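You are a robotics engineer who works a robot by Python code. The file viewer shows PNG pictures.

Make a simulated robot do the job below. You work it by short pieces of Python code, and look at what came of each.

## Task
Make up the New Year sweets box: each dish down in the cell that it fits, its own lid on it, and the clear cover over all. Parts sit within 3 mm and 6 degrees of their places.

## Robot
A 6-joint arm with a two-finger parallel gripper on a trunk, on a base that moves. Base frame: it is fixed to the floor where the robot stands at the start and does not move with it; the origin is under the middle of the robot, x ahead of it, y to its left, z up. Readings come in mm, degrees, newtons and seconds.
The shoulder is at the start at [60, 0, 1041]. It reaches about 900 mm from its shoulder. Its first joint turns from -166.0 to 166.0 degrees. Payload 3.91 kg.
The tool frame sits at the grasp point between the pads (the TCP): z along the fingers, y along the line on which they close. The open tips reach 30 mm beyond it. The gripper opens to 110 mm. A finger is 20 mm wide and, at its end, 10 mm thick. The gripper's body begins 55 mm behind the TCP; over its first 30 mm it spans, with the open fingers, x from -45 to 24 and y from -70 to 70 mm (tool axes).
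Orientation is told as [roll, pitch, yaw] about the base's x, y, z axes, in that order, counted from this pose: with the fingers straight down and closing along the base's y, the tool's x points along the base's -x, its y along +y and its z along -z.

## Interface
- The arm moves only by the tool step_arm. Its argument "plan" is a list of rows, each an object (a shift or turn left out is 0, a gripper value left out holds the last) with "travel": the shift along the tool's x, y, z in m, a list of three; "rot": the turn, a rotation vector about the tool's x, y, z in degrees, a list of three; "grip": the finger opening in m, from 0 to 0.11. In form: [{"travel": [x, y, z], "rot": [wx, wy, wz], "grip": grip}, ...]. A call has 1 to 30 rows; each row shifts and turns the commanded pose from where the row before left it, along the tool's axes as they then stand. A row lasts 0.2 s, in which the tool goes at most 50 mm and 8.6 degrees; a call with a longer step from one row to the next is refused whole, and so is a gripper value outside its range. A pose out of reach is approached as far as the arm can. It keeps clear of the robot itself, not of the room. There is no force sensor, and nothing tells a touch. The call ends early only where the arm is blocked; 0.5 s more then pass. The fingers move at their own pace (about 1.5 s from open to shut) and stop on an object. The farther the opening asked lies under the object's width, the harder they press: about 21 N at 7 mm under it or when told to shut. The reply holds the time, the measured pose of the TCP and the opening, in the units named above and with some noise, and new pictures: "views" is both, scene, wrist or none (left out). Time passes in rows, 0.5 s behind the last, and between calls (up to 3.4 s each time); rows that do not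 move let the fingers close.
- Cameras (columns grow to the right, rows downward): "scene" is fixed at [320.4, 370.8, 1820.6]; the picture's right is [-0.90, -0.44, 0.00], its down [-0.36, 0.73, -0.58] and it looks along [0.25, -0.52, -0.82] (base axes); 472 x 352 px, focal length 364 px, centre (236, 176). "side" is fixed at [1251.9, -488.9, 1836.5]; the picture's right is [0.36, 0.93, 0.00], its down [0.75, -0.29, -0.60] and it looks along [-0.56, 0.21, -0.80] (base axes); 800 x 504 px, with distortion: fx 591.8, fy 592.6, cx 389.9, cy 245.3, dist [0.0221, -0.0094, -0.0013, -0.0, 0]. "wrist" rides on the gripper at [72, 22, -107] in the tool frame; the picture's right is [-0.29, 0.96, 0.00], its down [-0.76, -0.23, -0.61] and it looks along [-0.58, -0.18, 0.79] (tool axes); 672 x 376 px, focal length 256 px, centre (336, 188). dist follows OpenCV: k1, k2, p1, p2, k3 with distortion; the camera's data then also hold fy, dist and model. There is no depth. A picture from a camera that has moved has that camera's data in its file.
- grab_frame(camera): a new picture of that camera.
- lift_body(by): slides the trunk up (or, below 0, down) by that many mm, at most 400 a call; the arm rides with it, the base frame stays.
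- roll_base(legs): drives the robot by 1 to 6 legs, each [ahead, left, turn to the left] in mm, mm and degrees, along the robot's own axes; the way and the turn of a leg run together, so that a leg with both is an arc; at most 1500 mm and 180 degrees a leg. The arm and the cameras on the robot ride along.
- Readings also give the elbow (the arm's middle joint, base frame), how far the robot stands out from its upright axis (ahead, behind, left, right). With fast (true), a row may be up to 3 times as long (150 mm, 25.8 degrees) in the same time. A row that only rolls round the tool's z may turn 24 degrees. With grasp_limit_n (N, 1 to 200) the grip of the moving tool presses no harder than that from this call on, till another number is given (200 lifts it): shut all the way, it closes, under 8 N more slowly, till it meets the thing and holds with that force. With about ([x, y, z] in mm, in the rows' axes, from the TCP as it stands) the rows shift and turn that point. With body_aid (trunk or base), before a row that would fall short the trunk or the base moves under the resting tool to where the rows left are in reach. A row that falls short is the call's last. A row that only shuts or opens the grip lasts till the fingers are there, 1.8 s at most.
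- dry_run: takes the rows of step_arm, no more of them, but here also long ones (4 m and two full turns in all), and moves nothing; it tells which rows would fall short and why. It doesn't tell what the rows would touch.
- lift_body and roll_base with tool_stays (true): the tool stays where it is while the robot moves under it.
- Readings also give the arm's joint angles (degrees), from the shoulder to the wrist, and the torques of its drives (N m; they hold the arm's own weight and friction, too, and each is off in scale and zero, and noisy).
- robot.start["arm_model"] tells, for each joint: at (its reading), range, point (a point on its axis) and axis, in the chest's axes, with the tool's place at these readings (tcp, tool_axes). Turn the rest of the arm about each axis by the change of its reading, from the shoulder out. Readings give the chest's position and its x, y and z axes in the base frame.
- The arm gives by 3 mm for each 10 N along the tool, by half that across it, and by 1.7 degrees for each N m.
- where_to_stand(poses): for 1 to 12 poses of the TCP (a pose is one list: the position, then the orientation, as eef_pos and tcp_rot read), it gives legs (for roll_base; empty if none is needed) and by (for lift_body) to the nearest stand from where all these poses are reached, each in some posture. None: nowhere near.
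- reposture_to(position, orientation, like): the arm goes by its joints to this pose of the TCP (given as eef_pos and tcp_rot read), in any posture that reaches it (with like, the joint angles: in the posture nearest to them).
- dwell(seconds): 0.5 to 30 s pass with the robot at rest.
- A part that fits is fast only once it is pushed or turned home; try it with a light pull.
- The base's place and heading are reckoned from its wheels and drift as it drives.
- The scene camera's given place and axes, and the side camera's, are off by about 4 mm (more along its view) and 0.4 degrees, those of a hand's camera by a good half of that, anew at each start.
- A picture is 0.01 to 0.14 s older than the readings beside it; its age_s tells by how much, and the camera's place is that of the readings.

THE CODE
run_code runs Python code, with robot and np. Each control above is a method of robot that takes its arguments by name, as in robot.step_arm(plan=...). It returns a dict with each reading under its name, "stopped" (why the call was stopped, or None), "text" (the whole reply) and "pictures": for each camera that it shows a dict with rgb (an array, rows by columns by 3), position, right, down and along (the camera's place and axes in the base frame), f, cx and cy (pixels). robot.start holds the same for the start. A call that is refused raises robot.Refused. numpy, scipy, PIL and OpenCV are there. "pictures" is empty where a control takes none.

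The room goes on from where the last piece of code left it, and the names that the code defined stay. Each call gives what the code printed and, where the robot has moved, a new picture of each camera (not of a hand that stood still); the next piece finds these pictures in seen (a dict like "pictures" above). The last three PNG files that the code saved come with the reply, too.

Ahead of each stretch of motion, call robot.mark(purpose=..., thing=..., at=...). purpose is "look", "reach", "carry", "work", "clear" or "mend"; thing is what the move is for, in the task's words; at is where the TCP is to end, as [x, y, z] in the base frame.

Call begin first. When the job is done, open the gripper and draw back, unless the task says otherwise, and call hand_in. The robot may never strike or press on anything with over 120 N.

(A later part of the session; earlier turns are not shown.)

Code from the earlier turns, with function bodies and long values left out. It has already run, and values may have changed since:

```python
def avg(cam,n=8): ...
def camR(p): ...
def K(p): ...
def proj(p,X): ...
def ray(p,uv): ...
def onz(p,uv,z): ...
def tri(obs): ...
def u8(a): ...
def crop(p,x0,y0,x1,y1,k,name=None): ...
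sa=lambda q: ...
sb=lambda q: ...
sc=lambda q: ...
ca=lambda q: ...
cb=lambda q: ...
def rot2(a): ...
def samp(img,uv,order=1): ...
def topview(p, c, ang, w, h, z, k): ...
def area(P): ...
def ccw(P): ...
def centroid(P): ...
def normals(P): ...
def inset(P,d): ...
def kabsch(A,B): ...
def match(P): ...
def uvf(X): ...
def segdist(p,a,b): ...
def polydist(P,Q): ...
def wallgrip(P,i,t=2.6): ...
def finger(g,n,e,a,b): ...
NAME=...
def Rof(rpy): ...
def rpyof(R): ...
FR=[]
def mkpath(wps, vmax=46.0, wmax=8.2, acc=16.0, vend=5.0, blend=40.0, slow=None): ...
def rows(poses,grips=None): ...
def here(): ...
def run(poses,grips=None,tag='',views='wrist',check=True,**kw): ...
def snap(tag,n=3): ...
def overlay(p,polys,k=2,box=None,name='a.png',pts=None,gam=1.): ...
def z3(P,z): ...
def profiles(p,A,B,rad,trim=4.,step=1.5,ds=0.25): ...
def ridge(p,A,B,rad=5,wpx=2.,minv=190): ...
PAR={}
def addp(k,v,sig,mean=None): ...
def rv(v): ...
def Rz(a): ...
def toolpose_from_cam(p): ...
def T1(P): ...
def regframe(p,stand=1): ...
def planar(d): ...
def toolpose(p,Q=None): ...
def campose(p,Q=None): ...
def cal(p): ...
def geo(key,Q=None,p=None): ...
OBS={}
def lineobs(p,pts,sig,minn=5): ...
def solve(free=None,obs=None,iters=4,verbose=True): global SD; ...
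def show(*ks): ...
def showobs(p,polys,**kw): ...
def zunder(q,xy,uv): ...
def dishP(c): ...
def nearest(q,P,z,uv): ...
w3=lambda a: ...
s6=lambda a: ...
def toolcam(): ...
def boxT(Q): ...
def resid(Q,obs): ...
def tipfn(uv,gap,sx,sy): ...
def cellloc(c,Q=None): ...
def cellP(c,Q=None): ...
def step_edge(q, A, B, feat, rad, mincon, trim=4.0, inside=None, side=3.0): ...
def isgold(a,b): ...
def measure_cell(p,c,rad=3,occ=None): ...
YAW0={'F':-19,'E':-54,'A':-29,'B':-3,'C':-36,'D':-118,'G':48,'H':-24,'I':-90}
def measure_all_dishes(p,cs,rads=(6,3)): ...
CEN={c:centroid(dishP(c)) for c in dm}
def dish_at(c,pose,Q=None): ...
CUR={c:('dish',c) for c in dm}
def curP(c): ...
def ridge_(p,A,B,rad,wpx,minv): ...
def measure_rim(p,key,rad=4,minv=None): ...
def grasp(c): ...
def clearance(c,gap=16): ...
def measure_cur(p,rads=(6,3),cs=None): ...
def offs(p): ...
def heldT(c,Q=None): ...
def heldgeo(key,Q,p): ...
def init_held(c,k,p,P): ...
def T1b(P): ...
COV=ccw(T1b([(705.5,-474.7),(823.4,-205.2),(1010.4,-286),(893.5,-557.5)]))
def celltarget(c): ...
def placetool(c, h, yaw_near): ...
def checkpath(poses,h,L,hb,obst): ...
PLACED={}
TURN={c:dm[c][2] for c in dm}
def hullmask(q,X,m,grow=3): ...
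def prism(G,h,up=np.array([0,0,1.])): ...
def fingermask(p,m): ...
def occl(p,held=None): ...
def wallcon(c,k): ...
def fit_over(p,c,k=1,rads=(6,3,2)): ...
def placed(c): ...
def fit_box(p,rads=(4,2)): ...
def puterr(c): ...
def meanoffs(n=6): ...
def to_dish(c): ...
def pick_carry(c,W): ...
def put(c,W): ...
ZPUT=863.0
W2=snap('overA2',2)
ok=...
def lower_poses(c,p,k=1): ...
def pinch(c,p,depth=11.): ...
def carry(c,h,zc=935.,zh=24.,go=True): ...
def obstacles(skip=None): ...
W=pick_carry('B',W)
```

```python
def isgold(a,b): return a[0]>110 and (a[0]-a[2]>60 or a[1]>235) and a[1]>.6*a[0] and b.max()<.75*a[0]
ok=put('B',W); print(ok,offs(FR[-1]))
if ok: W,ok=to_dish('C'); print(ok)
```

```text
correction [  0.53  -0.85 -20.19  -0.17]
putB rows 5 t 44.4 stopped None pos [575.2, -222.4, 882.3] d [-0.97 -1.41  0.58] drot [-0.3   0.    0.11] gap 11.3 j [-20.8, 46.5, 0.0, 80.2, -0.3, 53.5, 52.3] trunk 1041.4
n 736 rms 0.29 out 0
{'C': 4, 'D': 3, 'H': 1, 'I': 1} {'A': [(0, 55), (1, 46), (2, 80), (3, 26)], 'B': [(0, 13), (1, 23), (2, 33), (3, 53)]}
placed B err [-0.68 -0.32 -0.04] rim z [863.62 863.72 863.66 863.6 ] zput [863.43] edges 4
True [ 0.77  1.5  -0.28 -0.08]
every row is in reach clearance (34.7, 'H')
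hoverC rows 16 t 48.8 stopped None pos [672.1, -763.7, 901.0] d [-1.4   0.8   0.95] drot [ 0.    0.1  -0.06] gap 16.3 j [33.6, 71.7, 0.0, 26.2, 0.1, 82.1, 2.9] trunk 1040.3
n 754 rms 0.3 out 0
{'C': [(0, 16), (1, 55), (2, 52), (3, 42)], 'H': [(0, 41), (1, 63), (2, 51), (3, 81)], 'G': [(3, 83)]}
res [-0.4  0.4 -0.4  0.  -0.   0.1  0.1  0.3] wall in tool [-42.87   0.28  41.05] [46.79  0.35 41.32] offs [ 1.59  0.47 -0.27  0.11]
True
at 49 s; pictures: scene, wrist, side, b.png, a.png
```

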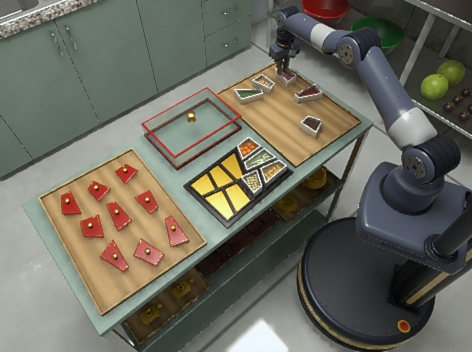

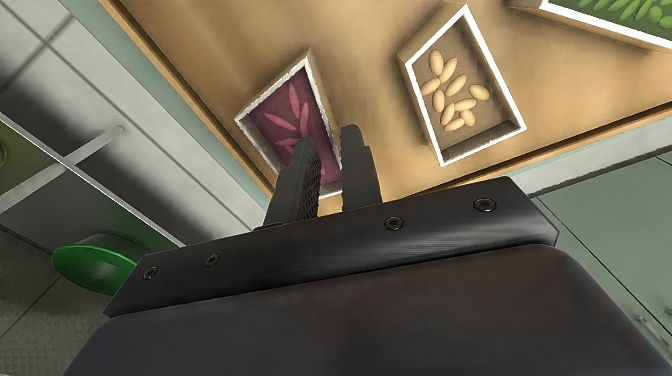

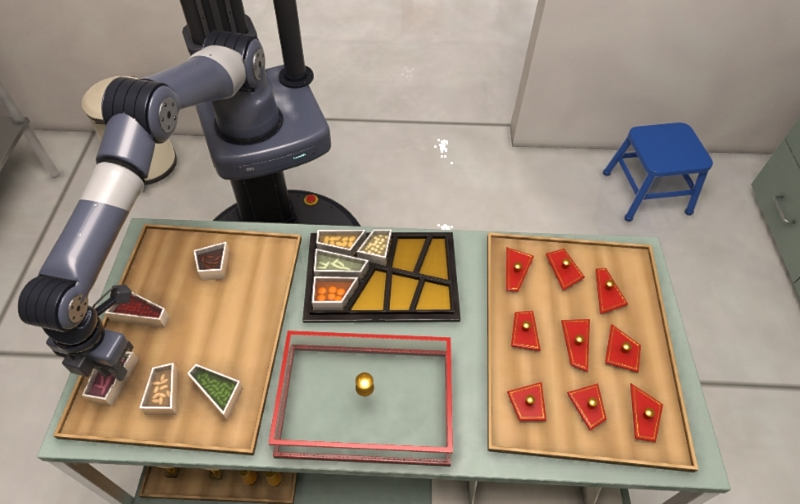

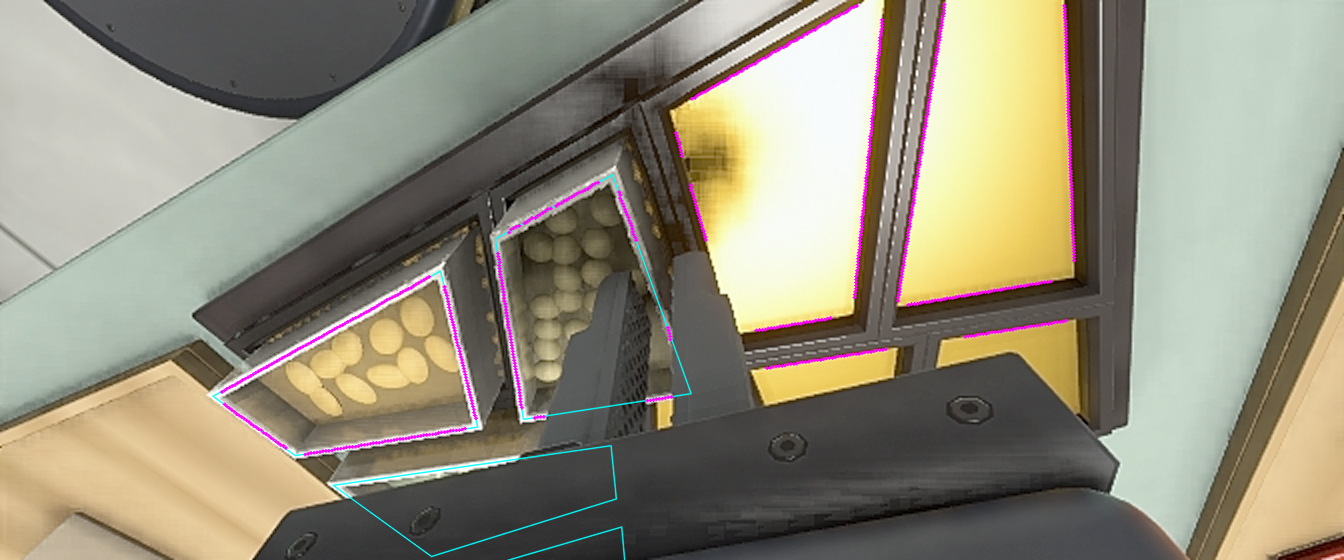

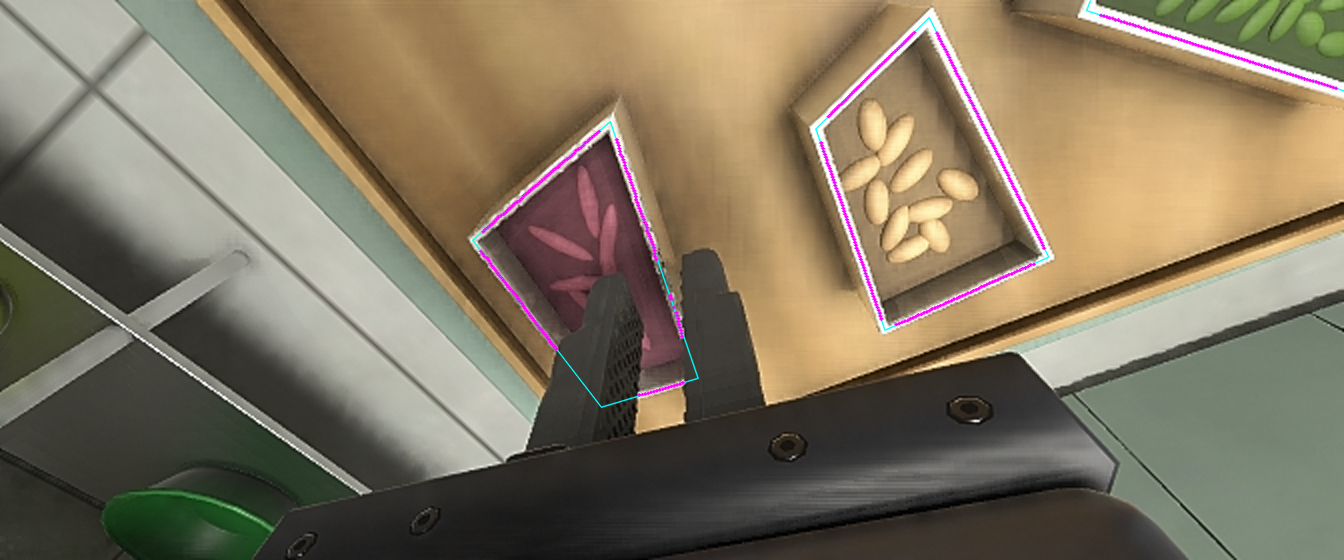

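```python
W=pick_carry('C',W)
```

```text
pinchC rows 4 t 50.6 stopped None pos [674.2, -764.4, 877.2] d [ 0.01  0.21 -0.9 ] drot [-0.1   0.2   0.19] gap 2.4 j [33.5, 73.7, 0.0, 26.2, 0.0, 80.2, 3.0] trunk 1040.3
(13.6, 'B', array([ 605., -168.,  922.,  -40.])) every row is in reach 18
overC rows 18 t 55.2 stopped None pos [604.3, -162.9, 901.8] d [-0.7   1.59 -0.35] drot [0.1  0.1  0.41] gap 2.4 j [-25.2, 50.7, 0.0, 67.7, 0.1, 61.5, 65.8] trunk 1039.5
n 790 rms 0.3 out 0
[(1, 34), (2, 57), (3, 59)] {'D': [(0, 0, 42), (1, 0, 94), (2, 1, 16), (3, 0, 66)], 'I': [(1, 0, 15), (2, 1, 31), (3, 1, 9)]} {'A': [(1, 38), (2, 53), (3, 21)], 'B': [(0, 23), (1, 59), (2, 23), (3, 44)]}
  heldC1 [ -1.62 -22.15  18.02  -0.13  -0.26  36.06] +- [0.41 0.43 0.95 1.13 0.87 0.29]
  box [ 616.6  -250.92  -20.6 ] +- [0.24 0.23 0.06]
  f16 [-0.38  0.41 -0.18  0.01  0.01  0.02] +- [0.29 0.31 0.27 0.08 0.08 0.05]
planned [ -1.67 -22.11  19.     0.     0.    36.09]
off target [ 0.03 -1.16] -0.28 offs [ 0.53  0.    0.95 -0.21] put {'F': [-0.07, 0.91, -0.05], 'E': [0.01, -0.71, -0.04], 'A': [0.15, 0.07, 0.23], 'B': [-0.63, -0.28, 0.05]}
at 55 s; pictures: scene, wrist, side, a.png
```

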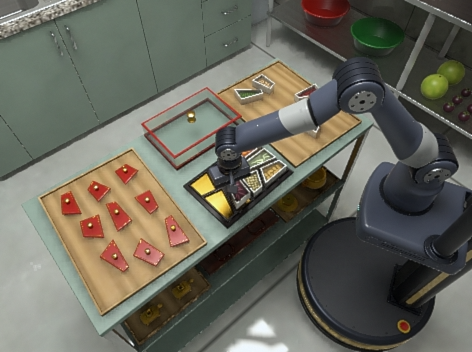

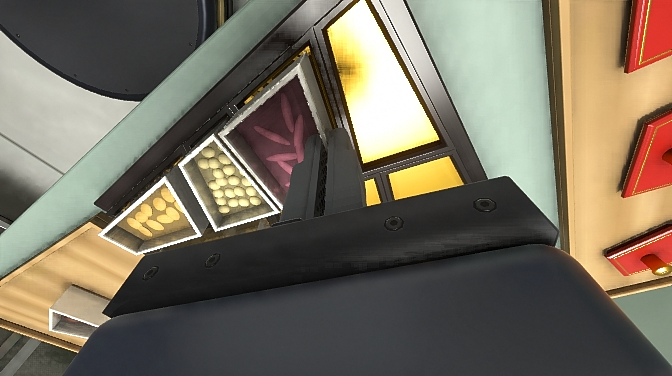

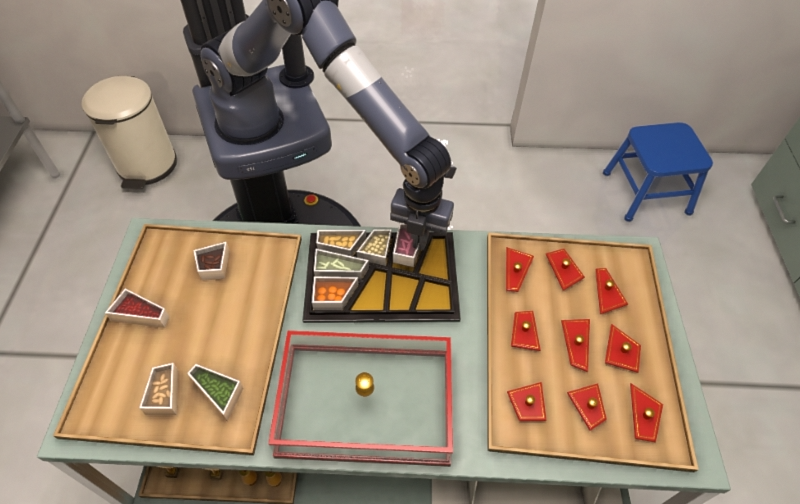

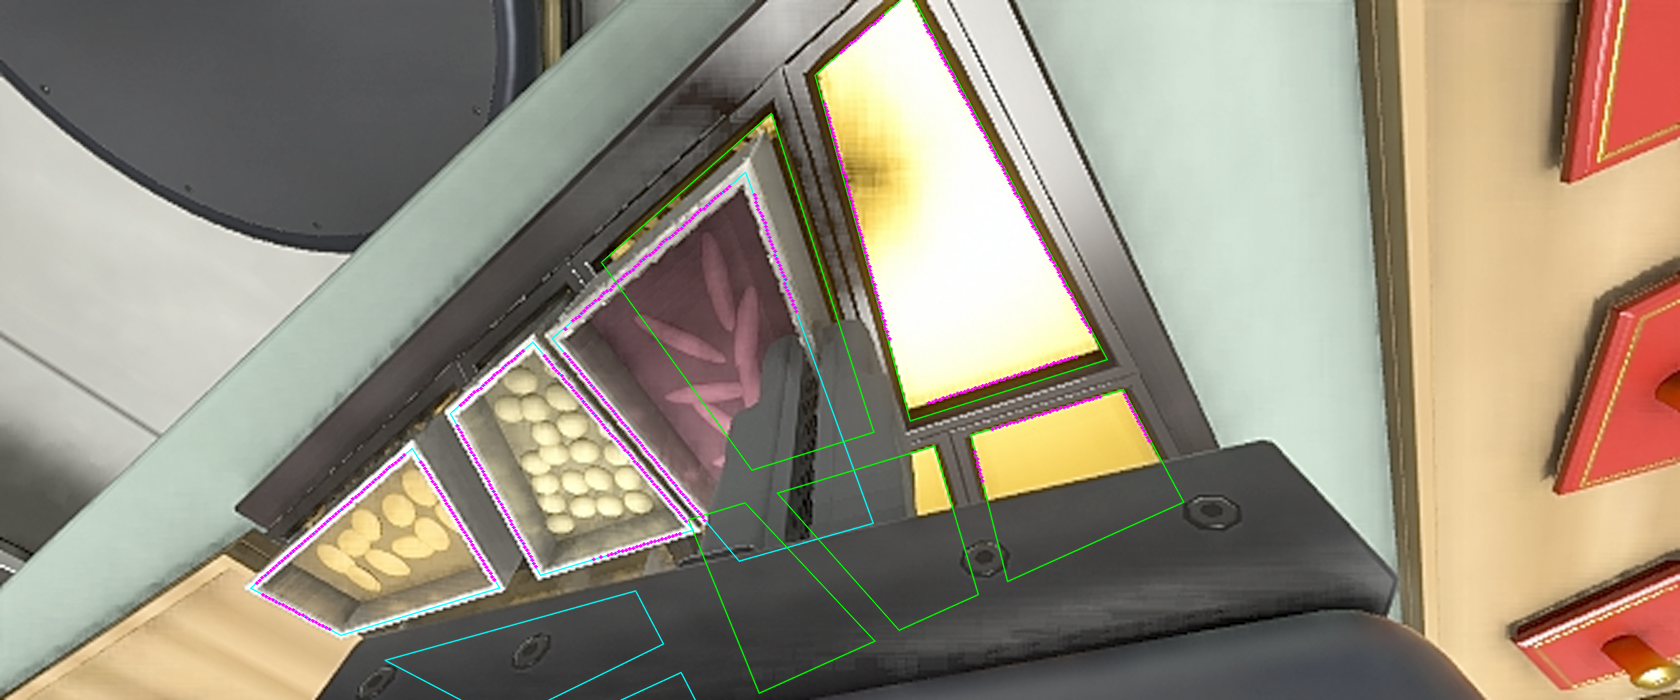

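```python
ok=put('C',W); print(ok,offs(FR[-1]))
if ok: W,ok=to_dish('D'); print(ok)
```

```text
correction [  0.05  -0.64 -20.1   -0.14]
putC rows 5 t 56.5 stopped None pos [604.2, -164.5, 881.9] d [-0.85  0.63 -0.15] drot [-0.1   0.2  -0.05] gap 11.5 j [-25.1, 52.5, 0.0, 68.3, 0.0, 59.3, 66.2] trunk 1039.5
n 818 rms 0.3 out 0
{'D': 4, 'I': 1} {'A': [(1, 31), (2, 54), (3, 22)], 'B': [(1, 57), (2, 24), (3, 38)], 'C': [(1, 37), (2, 58), (3, 51)]}
placed C err [ 0.1  -0.78 -0.23] rim z [862.76 862.13 861.92 862.79] zput [863.27] edges 3
True [0.55 0.75 0.59 0.13]
every row is in reach clearance (103.5, 'H')
hoverD rows 16 t 60.9 stopped None pos [555.2, -729.1, 901.1] d [-0.4  -0.14  1.06] drot [0.1  0.2  0.28] gap 15.7 j [37.2, 51.3, 0.0, 66.7, 0.2, 61.8, 81.8] trunk 1041.4
n 832 rms 0.3 out 0
{'I': [(0, 21), (1, 42), (2, 25)], 'D': [(0, 11), (1, 72), (2, 18), (3, 83)]}
res [ 0.3  0.7 -0.5  0.2 -0.1  0.3 -0.2  0. ] wall in tool [-47.8    0.11  41.16] [55.88  0.49 41.6 ] offs [ 1.3   1.16 -0.51 -0.09]
True
at 61 s; pictures: scene, wrist, side, b.png, a.png
```

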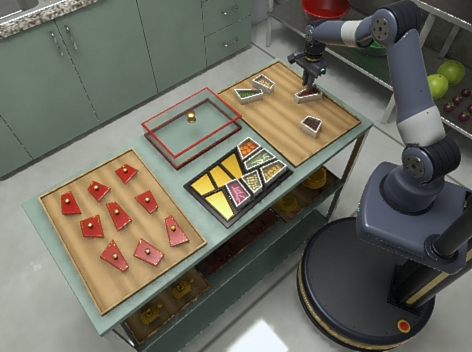

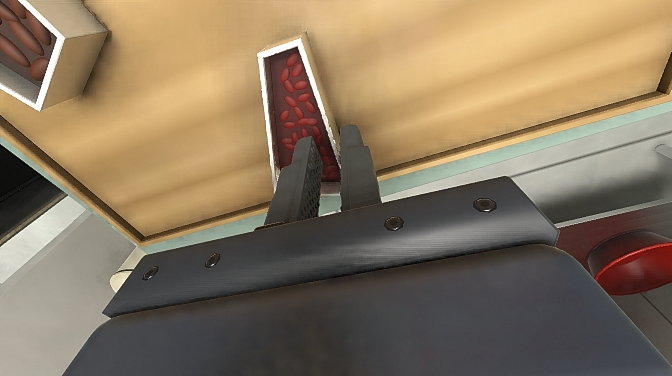

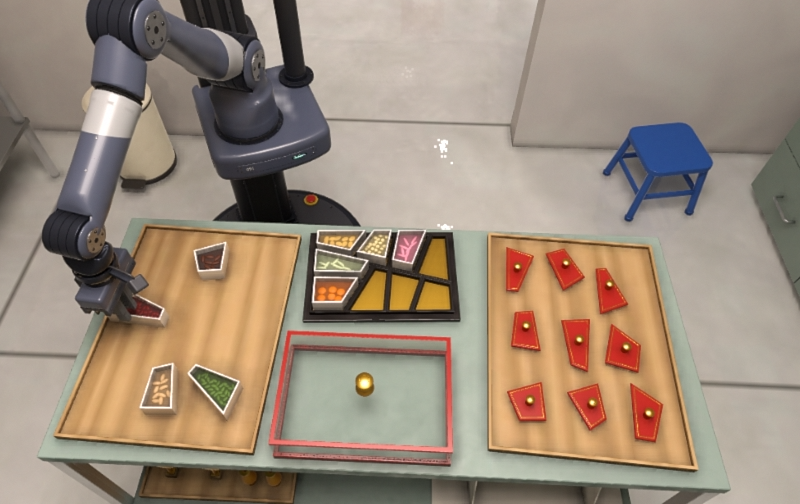

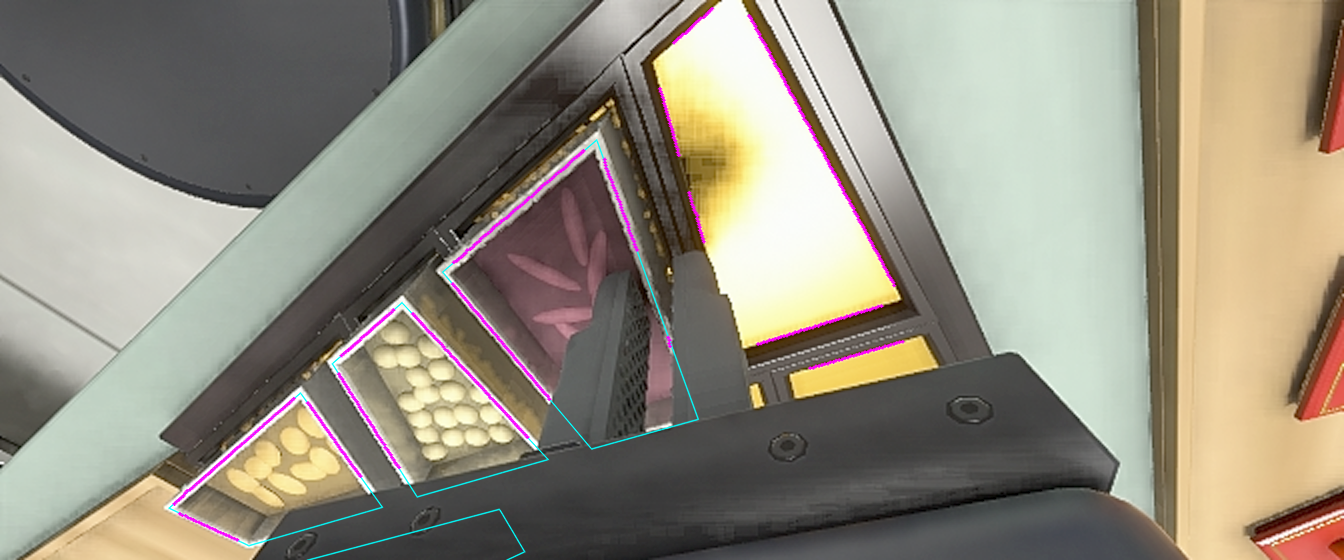

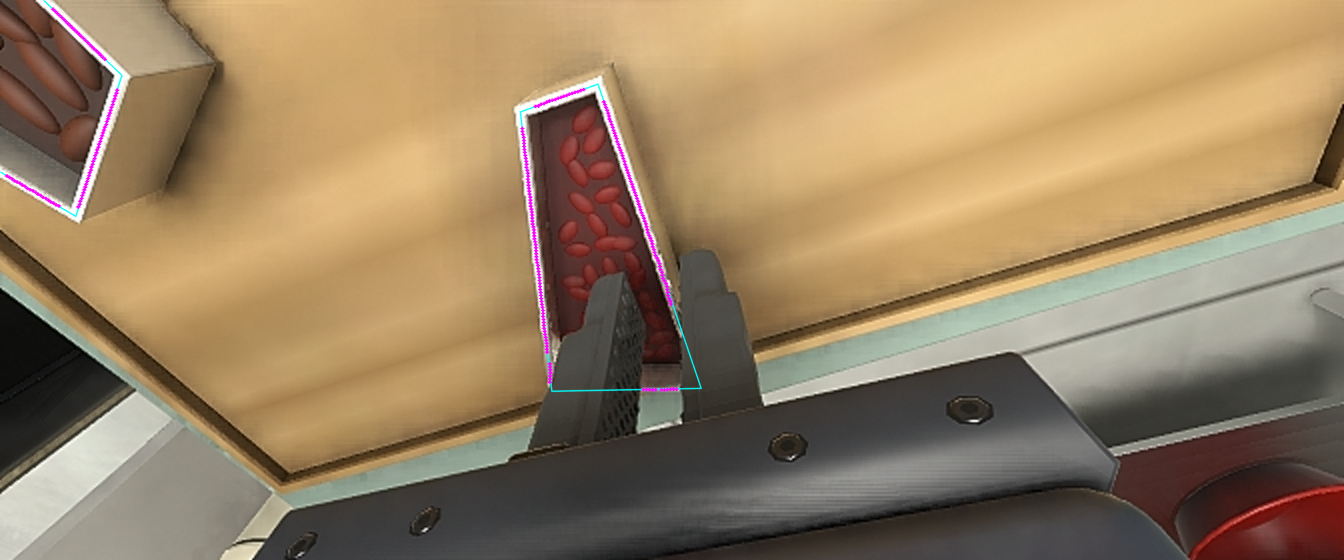

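```python
W=pick_carry('D',W)
```

```text
pinchD rows 4 t 62.2 stopped None pos [555.8, -728.6, 878.9] d [-0.06  0.07  1.02] drot [0.  0.2 0.4] gap 2.7 j [37.1, 53.6, 0.0, 67.0, 0.1, 59.4, 81.9] trunk 1041.4
(13.1, 'C', array([ 634., -120.,  922.,  -21.])) every row is in reach 18
overD rows 18 t 66.3 stopped None pos [633.4, -115.1, 901.9] d [-0.65  0.65 -0.29] drot [ 0.1  -0.1  -0.07] gap 2.4 j [-28.3, 57.4, 0.0, 54.6, 0.0, 67.7, 49.4] trunk 1041.4
n 880 rms 0.3 out 0
[(1, 34), (2, 19), (3, 92)] {'G': [(1, 1, 16), (3, 0, 24)], 'H': [(3, 0, 13)]} {'F': [(2, 27), (3, 20)], 'E': [(0, 46), (1, 13), (2, 82), (3, 40)], 'A': [(0, 48), (1, 44), (2, 28)], 'B': [(0, 43), (1, 65), (2, 26), (3, 49)], 'C': [(0, 28), (1, 80), (2, 52), (3, 69)]}
  heldD1 [ -0.24 -18.91  18.85  -0.26   0.29 118.9 ] +- [0.34 0.36 1.08 1.48 1.16 0.3 ]
  box [ 616.59 -250.71  -20.6 ] +- [0.22 0.2  0.05]
  f19 [ 0.49 -1.08  0.31  0.   -0.06 -0.02] +- [0.28 0.3  0.33 0.06 0.08 0.06]
planned [ -0.03 -18.81  19.     0.     0.   118.8 ]
off target [ 0.06 -1.11] -0.18 offs [ 0.87 -0.57  0.94  0.02] put {'F': [-0.02, 0.9, -0.05], 'E': [0.04, -0.72, -0.05], 'A': [0.15, 0.09, 0.23], 'B': [-0.6, -0.21, 0.12], 'C': [0.15, -0.67, 0.0]}
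at 66 s; pictures: scene, wrist, side, a.png
```

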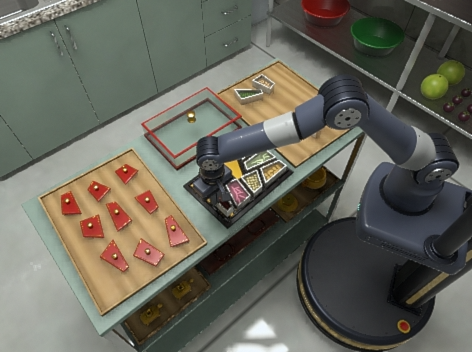

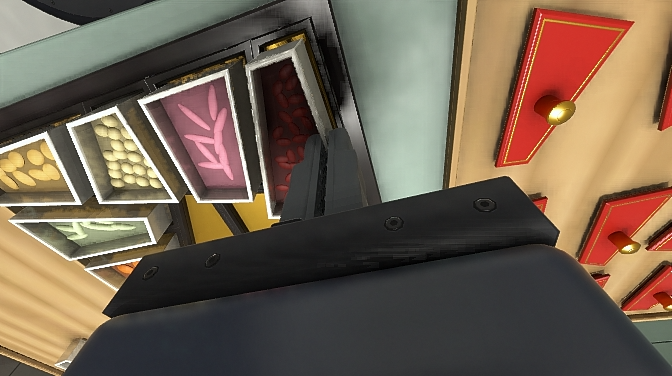

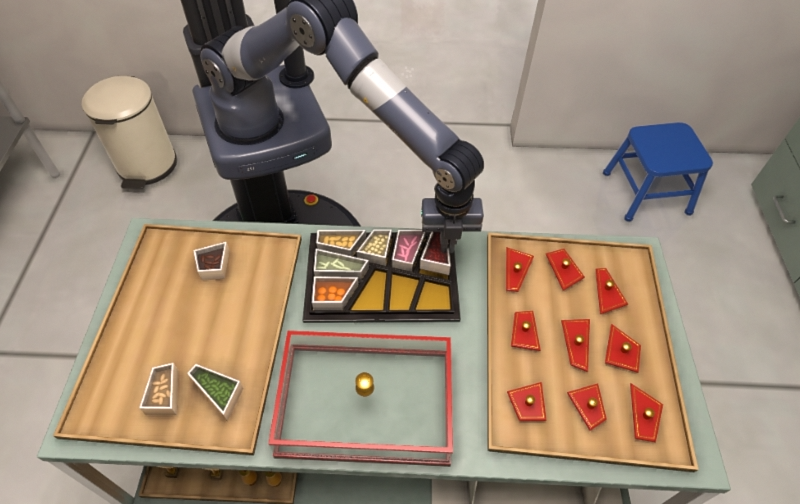

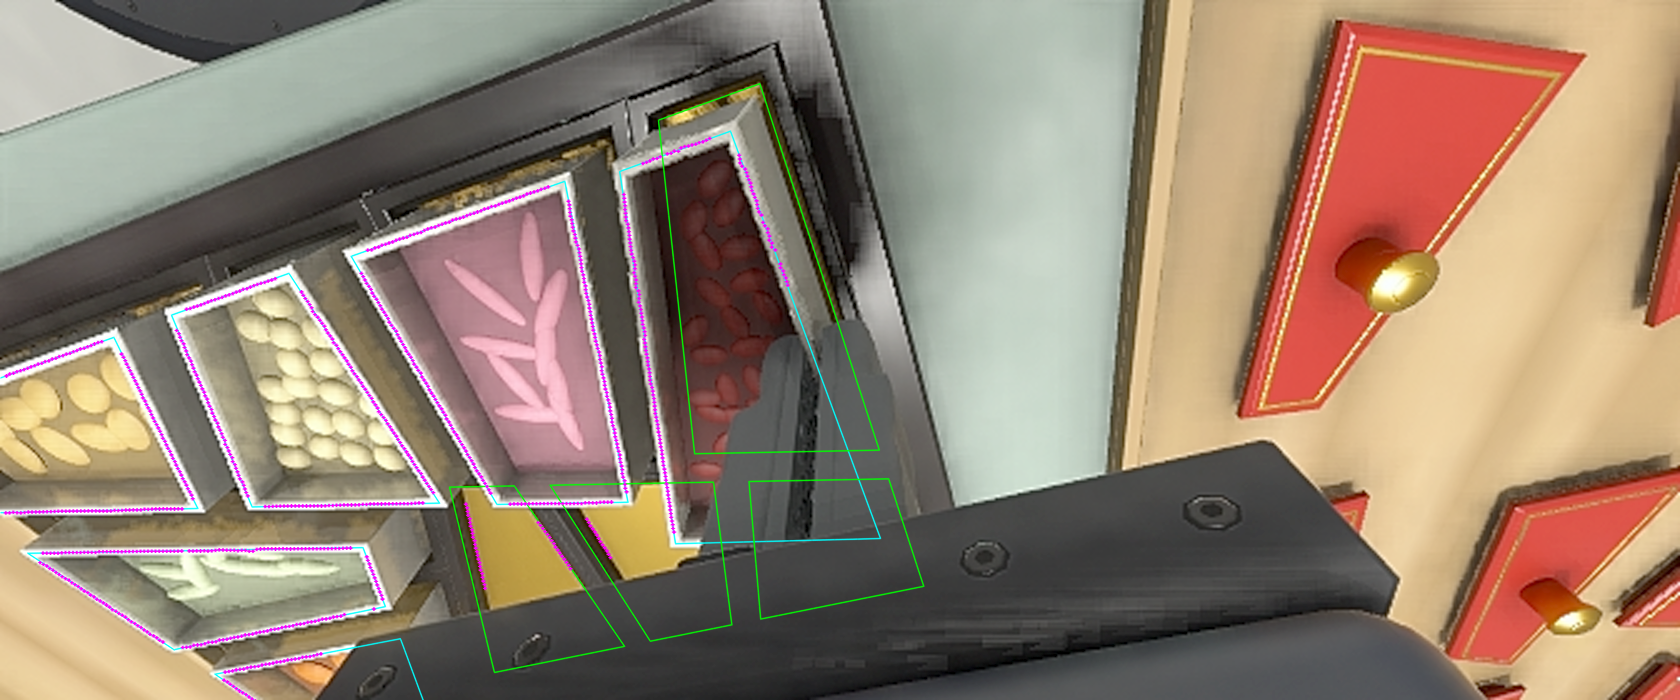

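```python
ok=put('D',W); print(ok,offs(FR[-1]))
if ok: W,ok=to_dish('G'); print(ok)
```

```text
correction [ -0.03  -0.53 -19.74  -0.15]
putD rows 5 t 68.4 stopped None pos [633.1, -116.1, 882.3] d [-0.92  0.18 -0.14] drot [0.   0.   0.07] gap 11.6 j [-28.2, 59.1, 0.0, 55.2, -0.1, 65.7, 49.4] trunk 1041.4
n 918 rms 0.3 out 0
{'G': 1} {'F': [(2, 28), (3, 21)], 'E': [(0, 49), (2, 82), (3, 36)], 'A': [(0, 34), (1, 48)], 'B': [(0, 47), (1, 72), (2, 28), (3, 53)], 'C': [(0, 31), (1, 86), (2, 58), (3, 75)], 'D': [(1, 37), (2, 21), (3, 92)]}
placed D err [0.24 0.76 0.15] rim z [863.13 863.1  863.91 863.87] zput [863.36] edges 3
True [ 1.25  0.68  1.11 -0.07]
every row is in reach clearance (78.6, 'H')
hoverG rows 15 t 72.5 stopped None pos [736.7, -597.7, 901.2] d [ 1.63 -2.05  1.04] drot [0.   0.3  0.17] gap 15.7 j [17.9, 68.5, 0.0, 32.7, -0.2, 78.9, -64.9] trunk 1040.5
n 938 rms 0.3 out 0
{'F': [(0, 26), (1, 15), (3, 18)], 'H': [(1, 9), (2, 71), (3, 72)], 'G': [(0, 14), (1, 46), (2, 14), (3, 84)]}
res [ 0.6 -0.2 -0.3  0.1 -0.  -0.1 -0.5  0. ] wall in tool [-35.49   2.1   41.22] [51.41  2.16 41.75] offs [-0.79  1.69 -0.45 -0.  ]
True
at 72 s; pictures: scene, wrist, side, b.png, a.png
```

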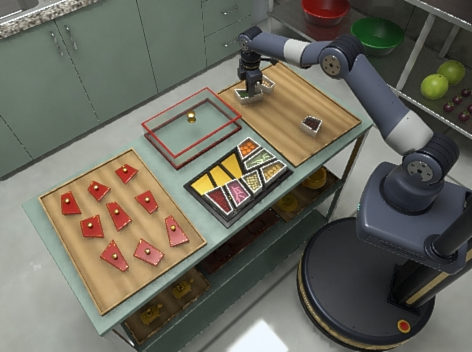

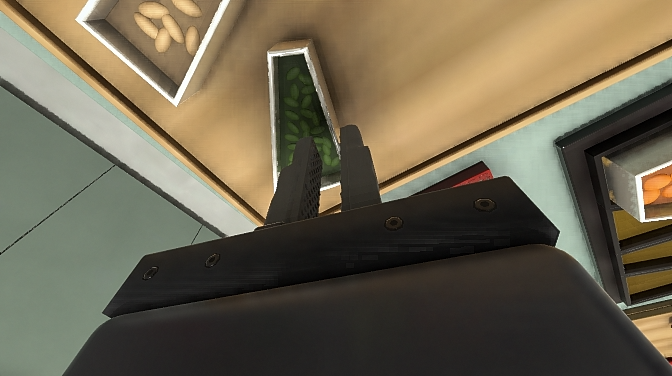

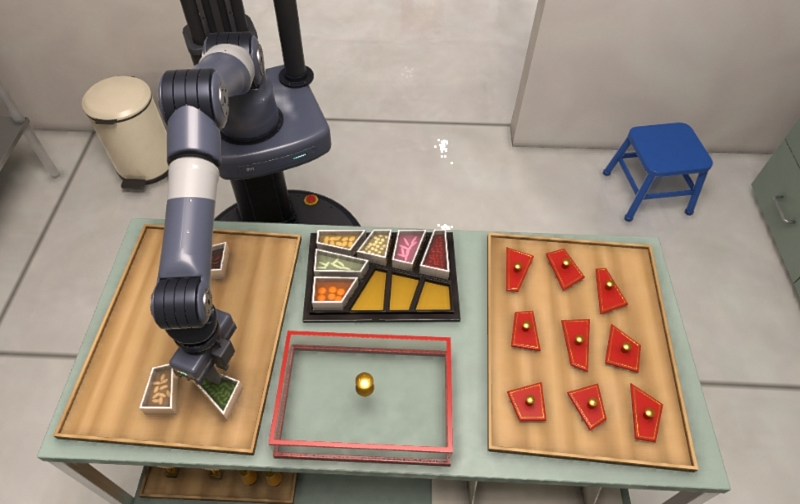

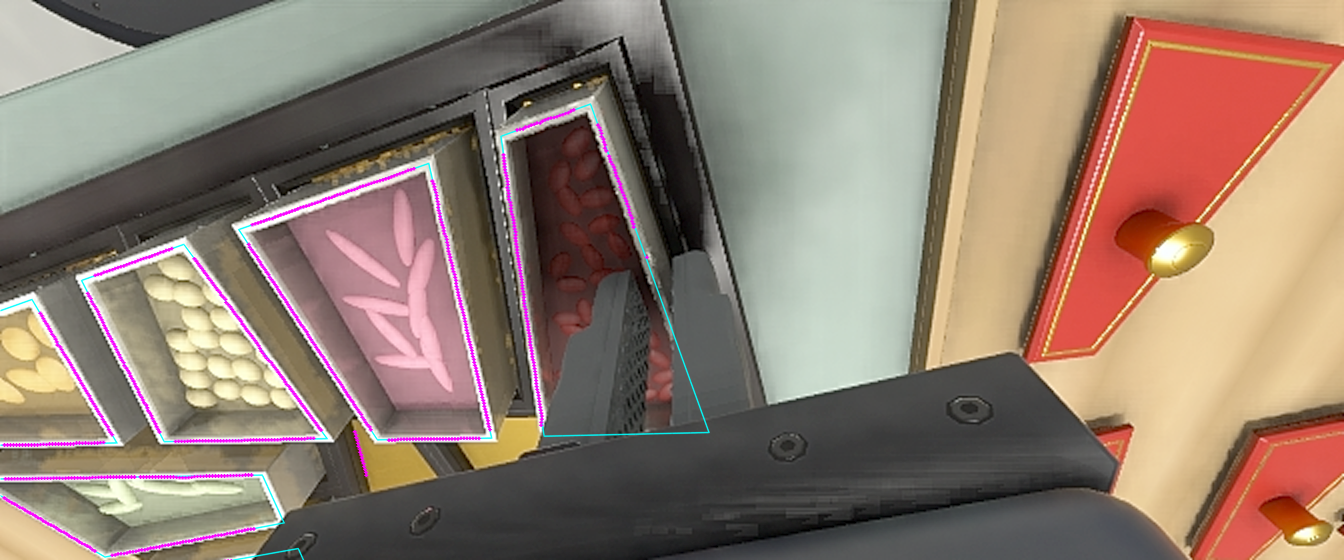

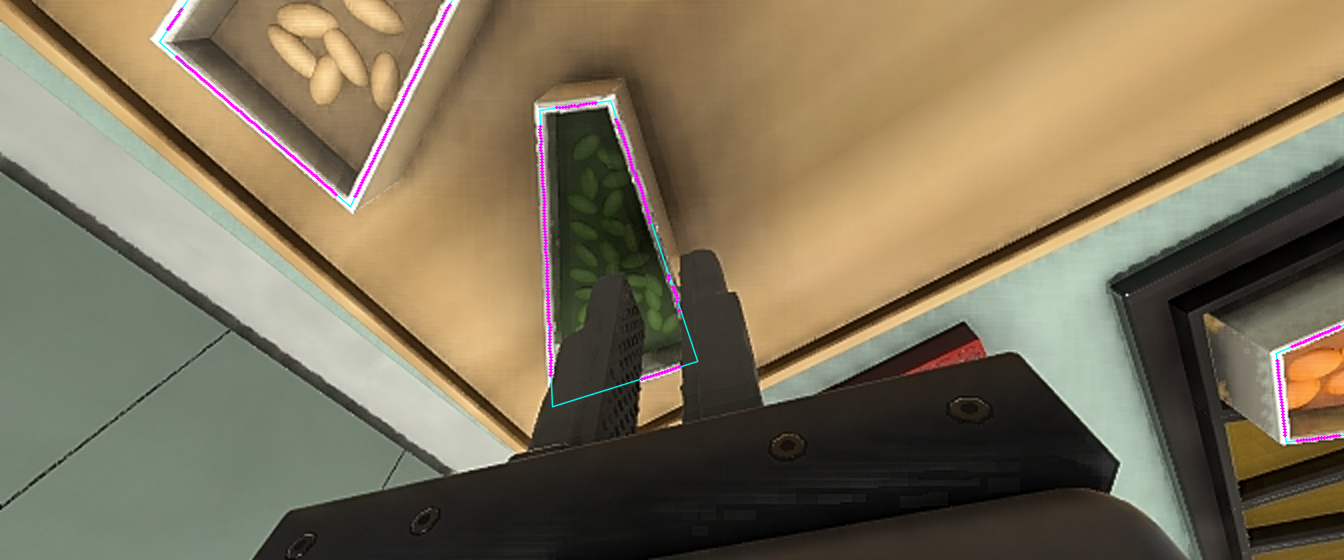

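```python
VIA={'G':(640,-455,955),'H':(635,-470,955)}
def carry(c,h,zc=935.,zh=24.,go=True):
    xy,a=placetool(c,h,YAW0[c]+TURN[c]); p0=here(); z1=PAR['zrim'][0]+h[2]+zh; d=meanoffs(10); xy=xy+d[:2]; a+=d[3]
    robot.mark(purpose='carry',thing=NAME[c],at=[float(xy[0]),float(xy[1]),float(ZPUT+19)])
    if c in VIA:
        v=np.array(VIA[c],float); l1=np.linalg.norm(v[:2]-p0[:2]); l2=np.linalg.norm(v[:2]-xy)
        poses=mkpath([(p0[0],p0[1],zc-8,p0[3]),(*v,p0[3]+(a-p0[3])*l1/(l1+l2)),(*xy,zc+4,a),(*xy,z1,a)],blend=[(28,45),(90,90),(45,22)])
    else: poses=mkpath([(p0[0],p0[1],zc,p0[3]),(*xy,zc,a),(*xy,z1,a)],blend=[(28,45),(45,22)])
    w=checkpath(poses,h,inset(dishP(c),-1.4)-CEN[c],34,obstacles(c)); d=robot.dry_run(plan=rows(poses))['text']; print(w,d,len(poses))
    if go and w[0]>7 and d.startswith('every'): return run(poses,None,'over'+c)
    raise RuntimeError('not run')
W=pick_carry('G',W)
```

```text
pinchG rows 4 t 73.8 stopped None pos [734.0, -595.2, 878.4] d [-0.05 -0.3   0.35] drot [-0.1 -0.2  0.1] gap 2.8 j [18.0, 69.3, 0.0, 35.1, 0.1, 75.4, -65.1] trunk 1040.5
(13.8, 'F', array([ 666., -268.,  923.,  -24.])) every row is in reach 13
overG rows 13 t 76.9 stopped None pos [664.9, -262.3, 904.1] d [-1.3   2.72  1.93] drot [0.   0.   0.39] gap 2.8 j [-13.5, 53.7, 0.0, 61.5, -0.1, 64.8, 38.7] trunk 1040.4
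n 988 rms 0.3 out 0
[(1, 39), (2, 16), (3, 95)] {'H': [(0, 0, 21), (1, 0, 63), (2, 1, 49), (3, 0, 59)], 'I': [(0, 0, 55), (1, 0, 45), (2, 1, 42), (3, 1, 62)]} {'F': [(0, 34), (1, 41), (2, 65), (3, 43)], 'E': [(0, 76), (1, 26), (2, 117), (3, 61)], 'A': [(0, 76), (1, 17)], 'B': [(0, 65), (3, 14)], 'C': [(0, 45)]}
  heldG1 [ -1.85 -22.47  18.6    0.22   0.47 -47.46] +- [0.37 0.36 1.14 1.52 1.29 0.33]
  box [ 616.46 -250.73  -20.58] +- [0.2  0.18 0.05]
  f22 [ 0.6  -0.01  0.71 -0.07 -0.05 -0.  ] +- [0.19 0.2  0.19 0.06 0.08 0.04]
planned [ -1.03 -22.45  19.     0.     0.   -47.49]
off target [-0.26 -1.62] -0.26 offs [ 1.27 -1.33 -1.15 -0.23] put {'F': [-0.06, 0.85, -0.07], 'E': [0.03, -0.76, -0.05], 'A': [0.16, 0.1, 0.23], 'B': [-0.59, -0.18, 0.14], 'C': [0.19, -0.67, 0.04], 'D': [0.27, 0.74, 0.13]}
at 77 s; pictures: scene, wrist, side, a.png
```

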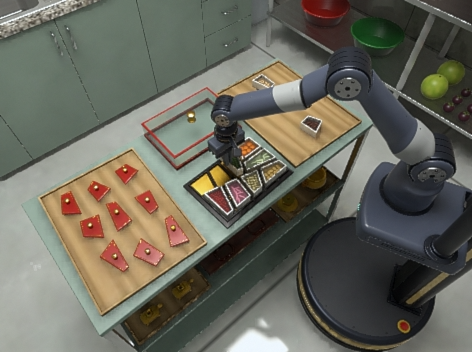

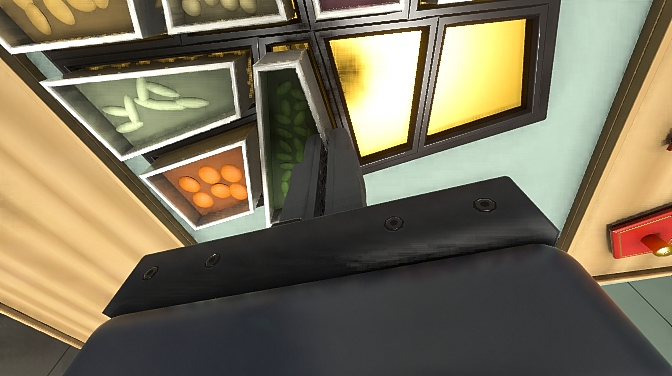

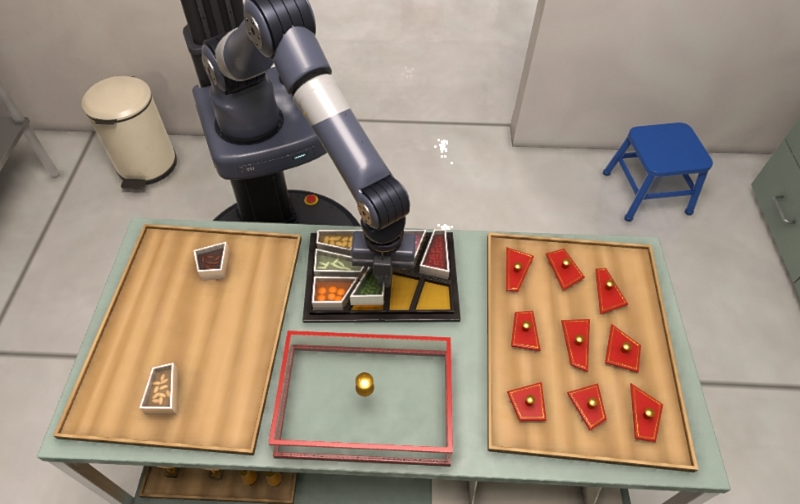

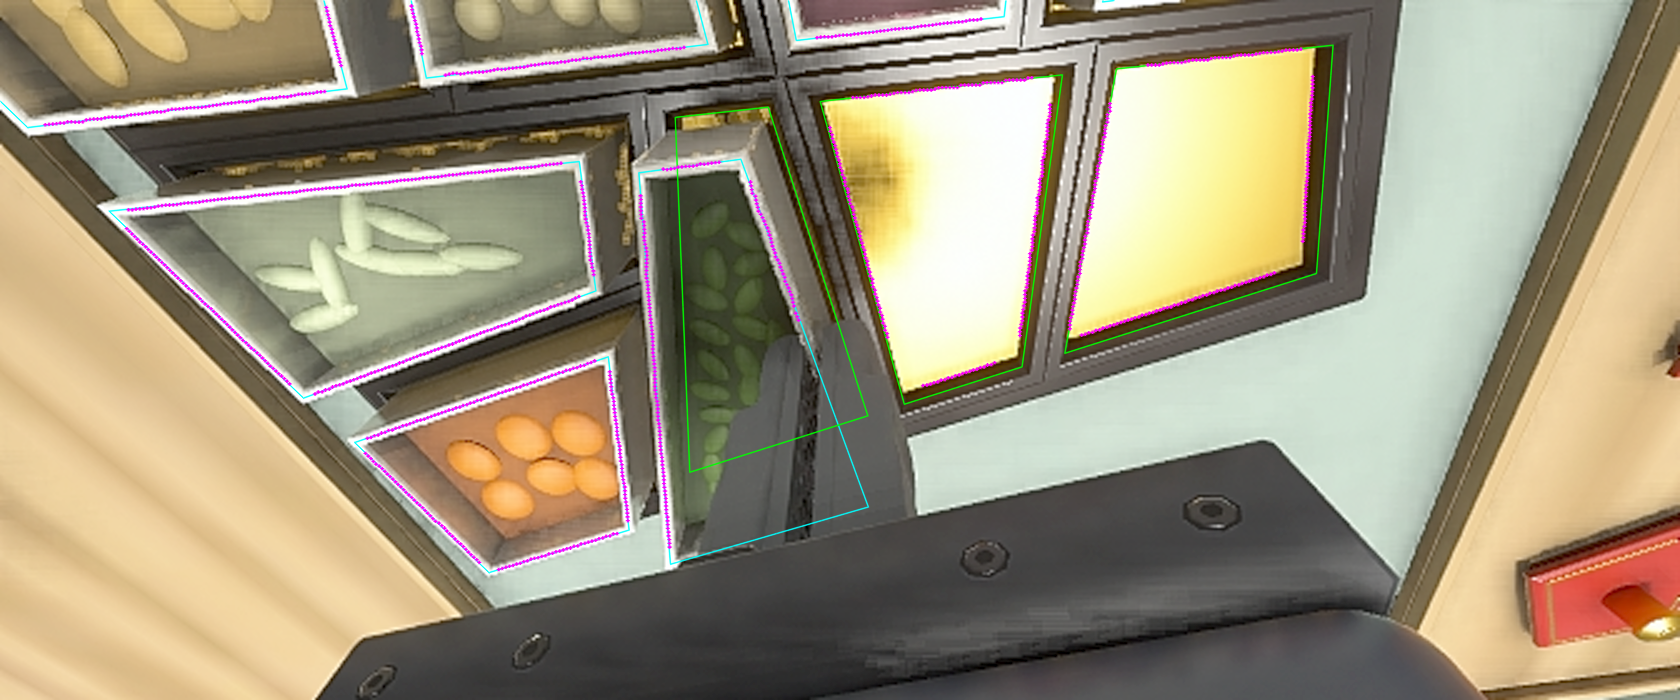

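```python
ok=put('G',W); print(ok,offs(FR[-1]))
if ok: W,ok=to_dish('H'); print(ok)
```

```text
correction [ -0.46  -0.63 -21.04  -0.16]
putG rows 6 t 79.0 stopped None pos [664.4, -264.8, 881.6] d [-1.35  0.85  0.46] drot [-0.2   0.1  -0.04] gap 11.4 j [-13.4, 55.6, 0.0, 62.2, -0.1, 62.4, 39.0] trunk 1040.4
n 1034 rms 0.3 out 0
{'H': 4, 'I': 4} {'F': [(1, 40), (2, 71), (3, 39)], 'E': [(0, 83), (1, 28), (2, 132), (3, 70)], 'A': [(0, 68), (1, 21)], 'B': [(0, 76), (3, 17)], 'C': [(0, 53)], 'G': [(1, 39), (2, 17), (3, 91)]}
placed G err [-0.24  0.5  -0.19] rim z [862.17 863.01 864.8  864.64] zput [863.36] edges 3
True [ 1.49  0.13 -0.05  0.08]
every row is in reach clearance (236.6, 'I')
hoverH rows 14 t 82.4 stopped None pos [710.4, -720.5, 901.2] d [-1.98 -1.08  1.04] drot [-0.2   0.    0.17] gap 15.4 j [28.6, 74.6, 0.0, 20.5, -0.2, 84.9, -3.9] trunk 1040.3
n 1042 rms 0.3 out 0
{'H': [(0, 33), (1, 31), (2, 27), (3, 79)]}
res [ 0.3  0.1 -0.1  0.4  0.5  0.3  0.1  0.3] wall in tool [34.88  1.24 41.39] [-37.13   1.15  41.29] offs [ 2.16  1.16 -0.4  -0.11]
True
at 82 s; pictures: scene, wrist, side, b.png, a.png
```

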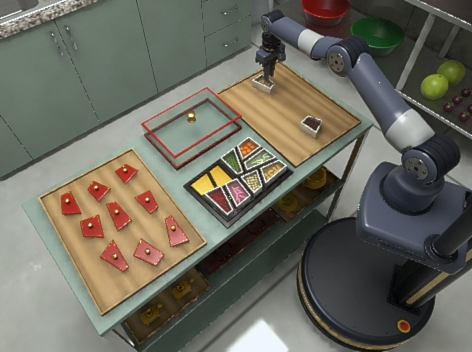

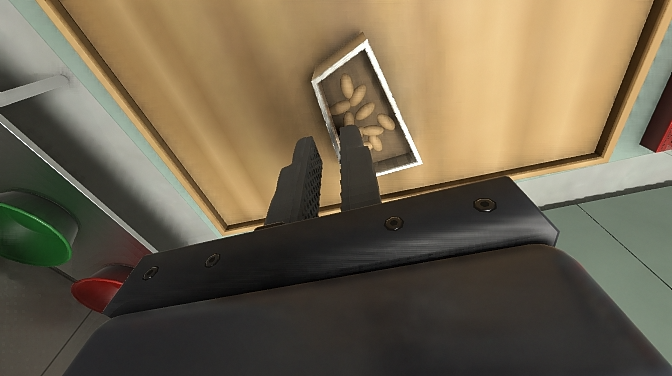

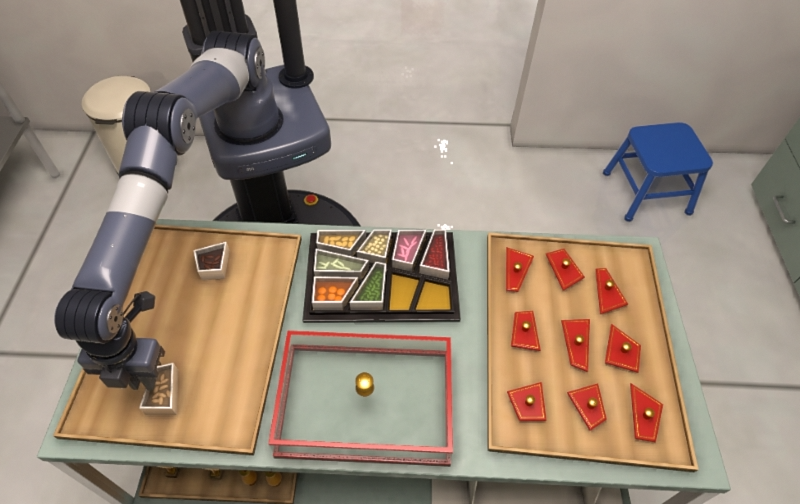

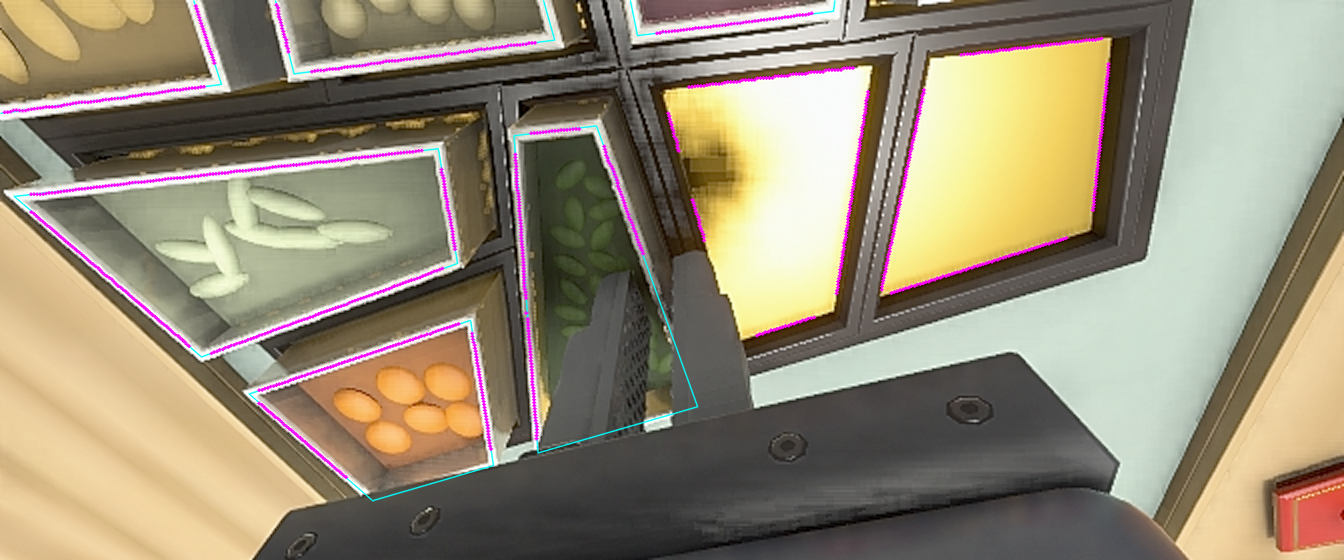

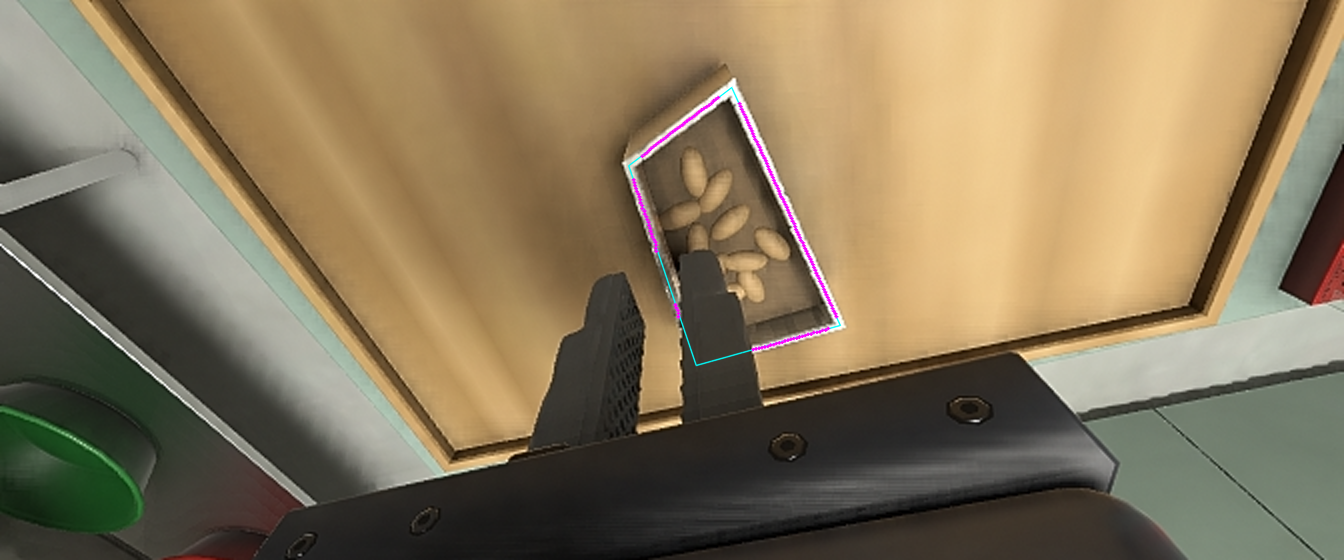

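```python
W=pick_carry('H',W)
```

```text
pinchH rows 4 t 84.4 stopped None pos [710.7, -718.5, 878.5] d [-2.14  0.53  0.6 ] drot [-0.3   0.1   0.21] gap 2.3 j [28.5, 76.2, 0.0, 21.1, -0.2, 82.7, -3.8] trunk 1040.3
(13.3, 'G', array([ 688., -214.,  923.,  140.])) every row is in reach 24
overH rows 24 t 90.3 stopped None pos [687.3, -211.7, 901.8] d [-1.6  -0.66 -0.42] drot [-0.3  -0.2  -0.09] gap 2.3 j [-17.5, 59.2, 0.0, 51.1, 0.4, 69.5, -123.3] trunk 1040.8
n 1082 rms 0.3 out 0
[(0, 38), (1, 31), (3, 87)] {'I': [(0, 1, 48), (1, 0, 36), (3, 1, 27)]} {'F': [(1, 35), (2, 73)], 'E': [(0, 107), (1, 24), (2, 110)], 'A': [(0, 60), (1, 21), (2, 71)], 'B': [(0, 46)], 'G': [(0, 16), (1, 88), (2, 13), (3, 98)]}
  heldH1 [-0.68 21.67 17.93 -0.18  0.16 24.34] +- [0.32 0.25 1.1  1.74 1.64 0.2 ]
  box [ 616.42 -250.76  -20.57] +- [0.18 0.17 0.05]
  f25 [-0.21  0.09  0.36 -0.04 -0.03 -0.07] +- [0.28 0.27 0.21 0.08 0.06 0.06]
planned [-1.66 21.73 19.    0.    0.   24.23]
off target [-0.34  2.19] 0.11 offs [1.71 2.24 1.44 0.18] put {'F': [-0.07, 0.87, -0.05], 'E': [0.03, -0.77, -0.04], 'A': [0.15, 0.09, 0.23], 'B': [-0.6, -0.19, 0.14], 'C': [0.19, -0.67, 0.04], 'D': [0.27, 0.75, 0.13], 'G': [-0.2, 0.5, -0.14]}
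at 90 s; pictures: scene, wrist, side, a.png
```

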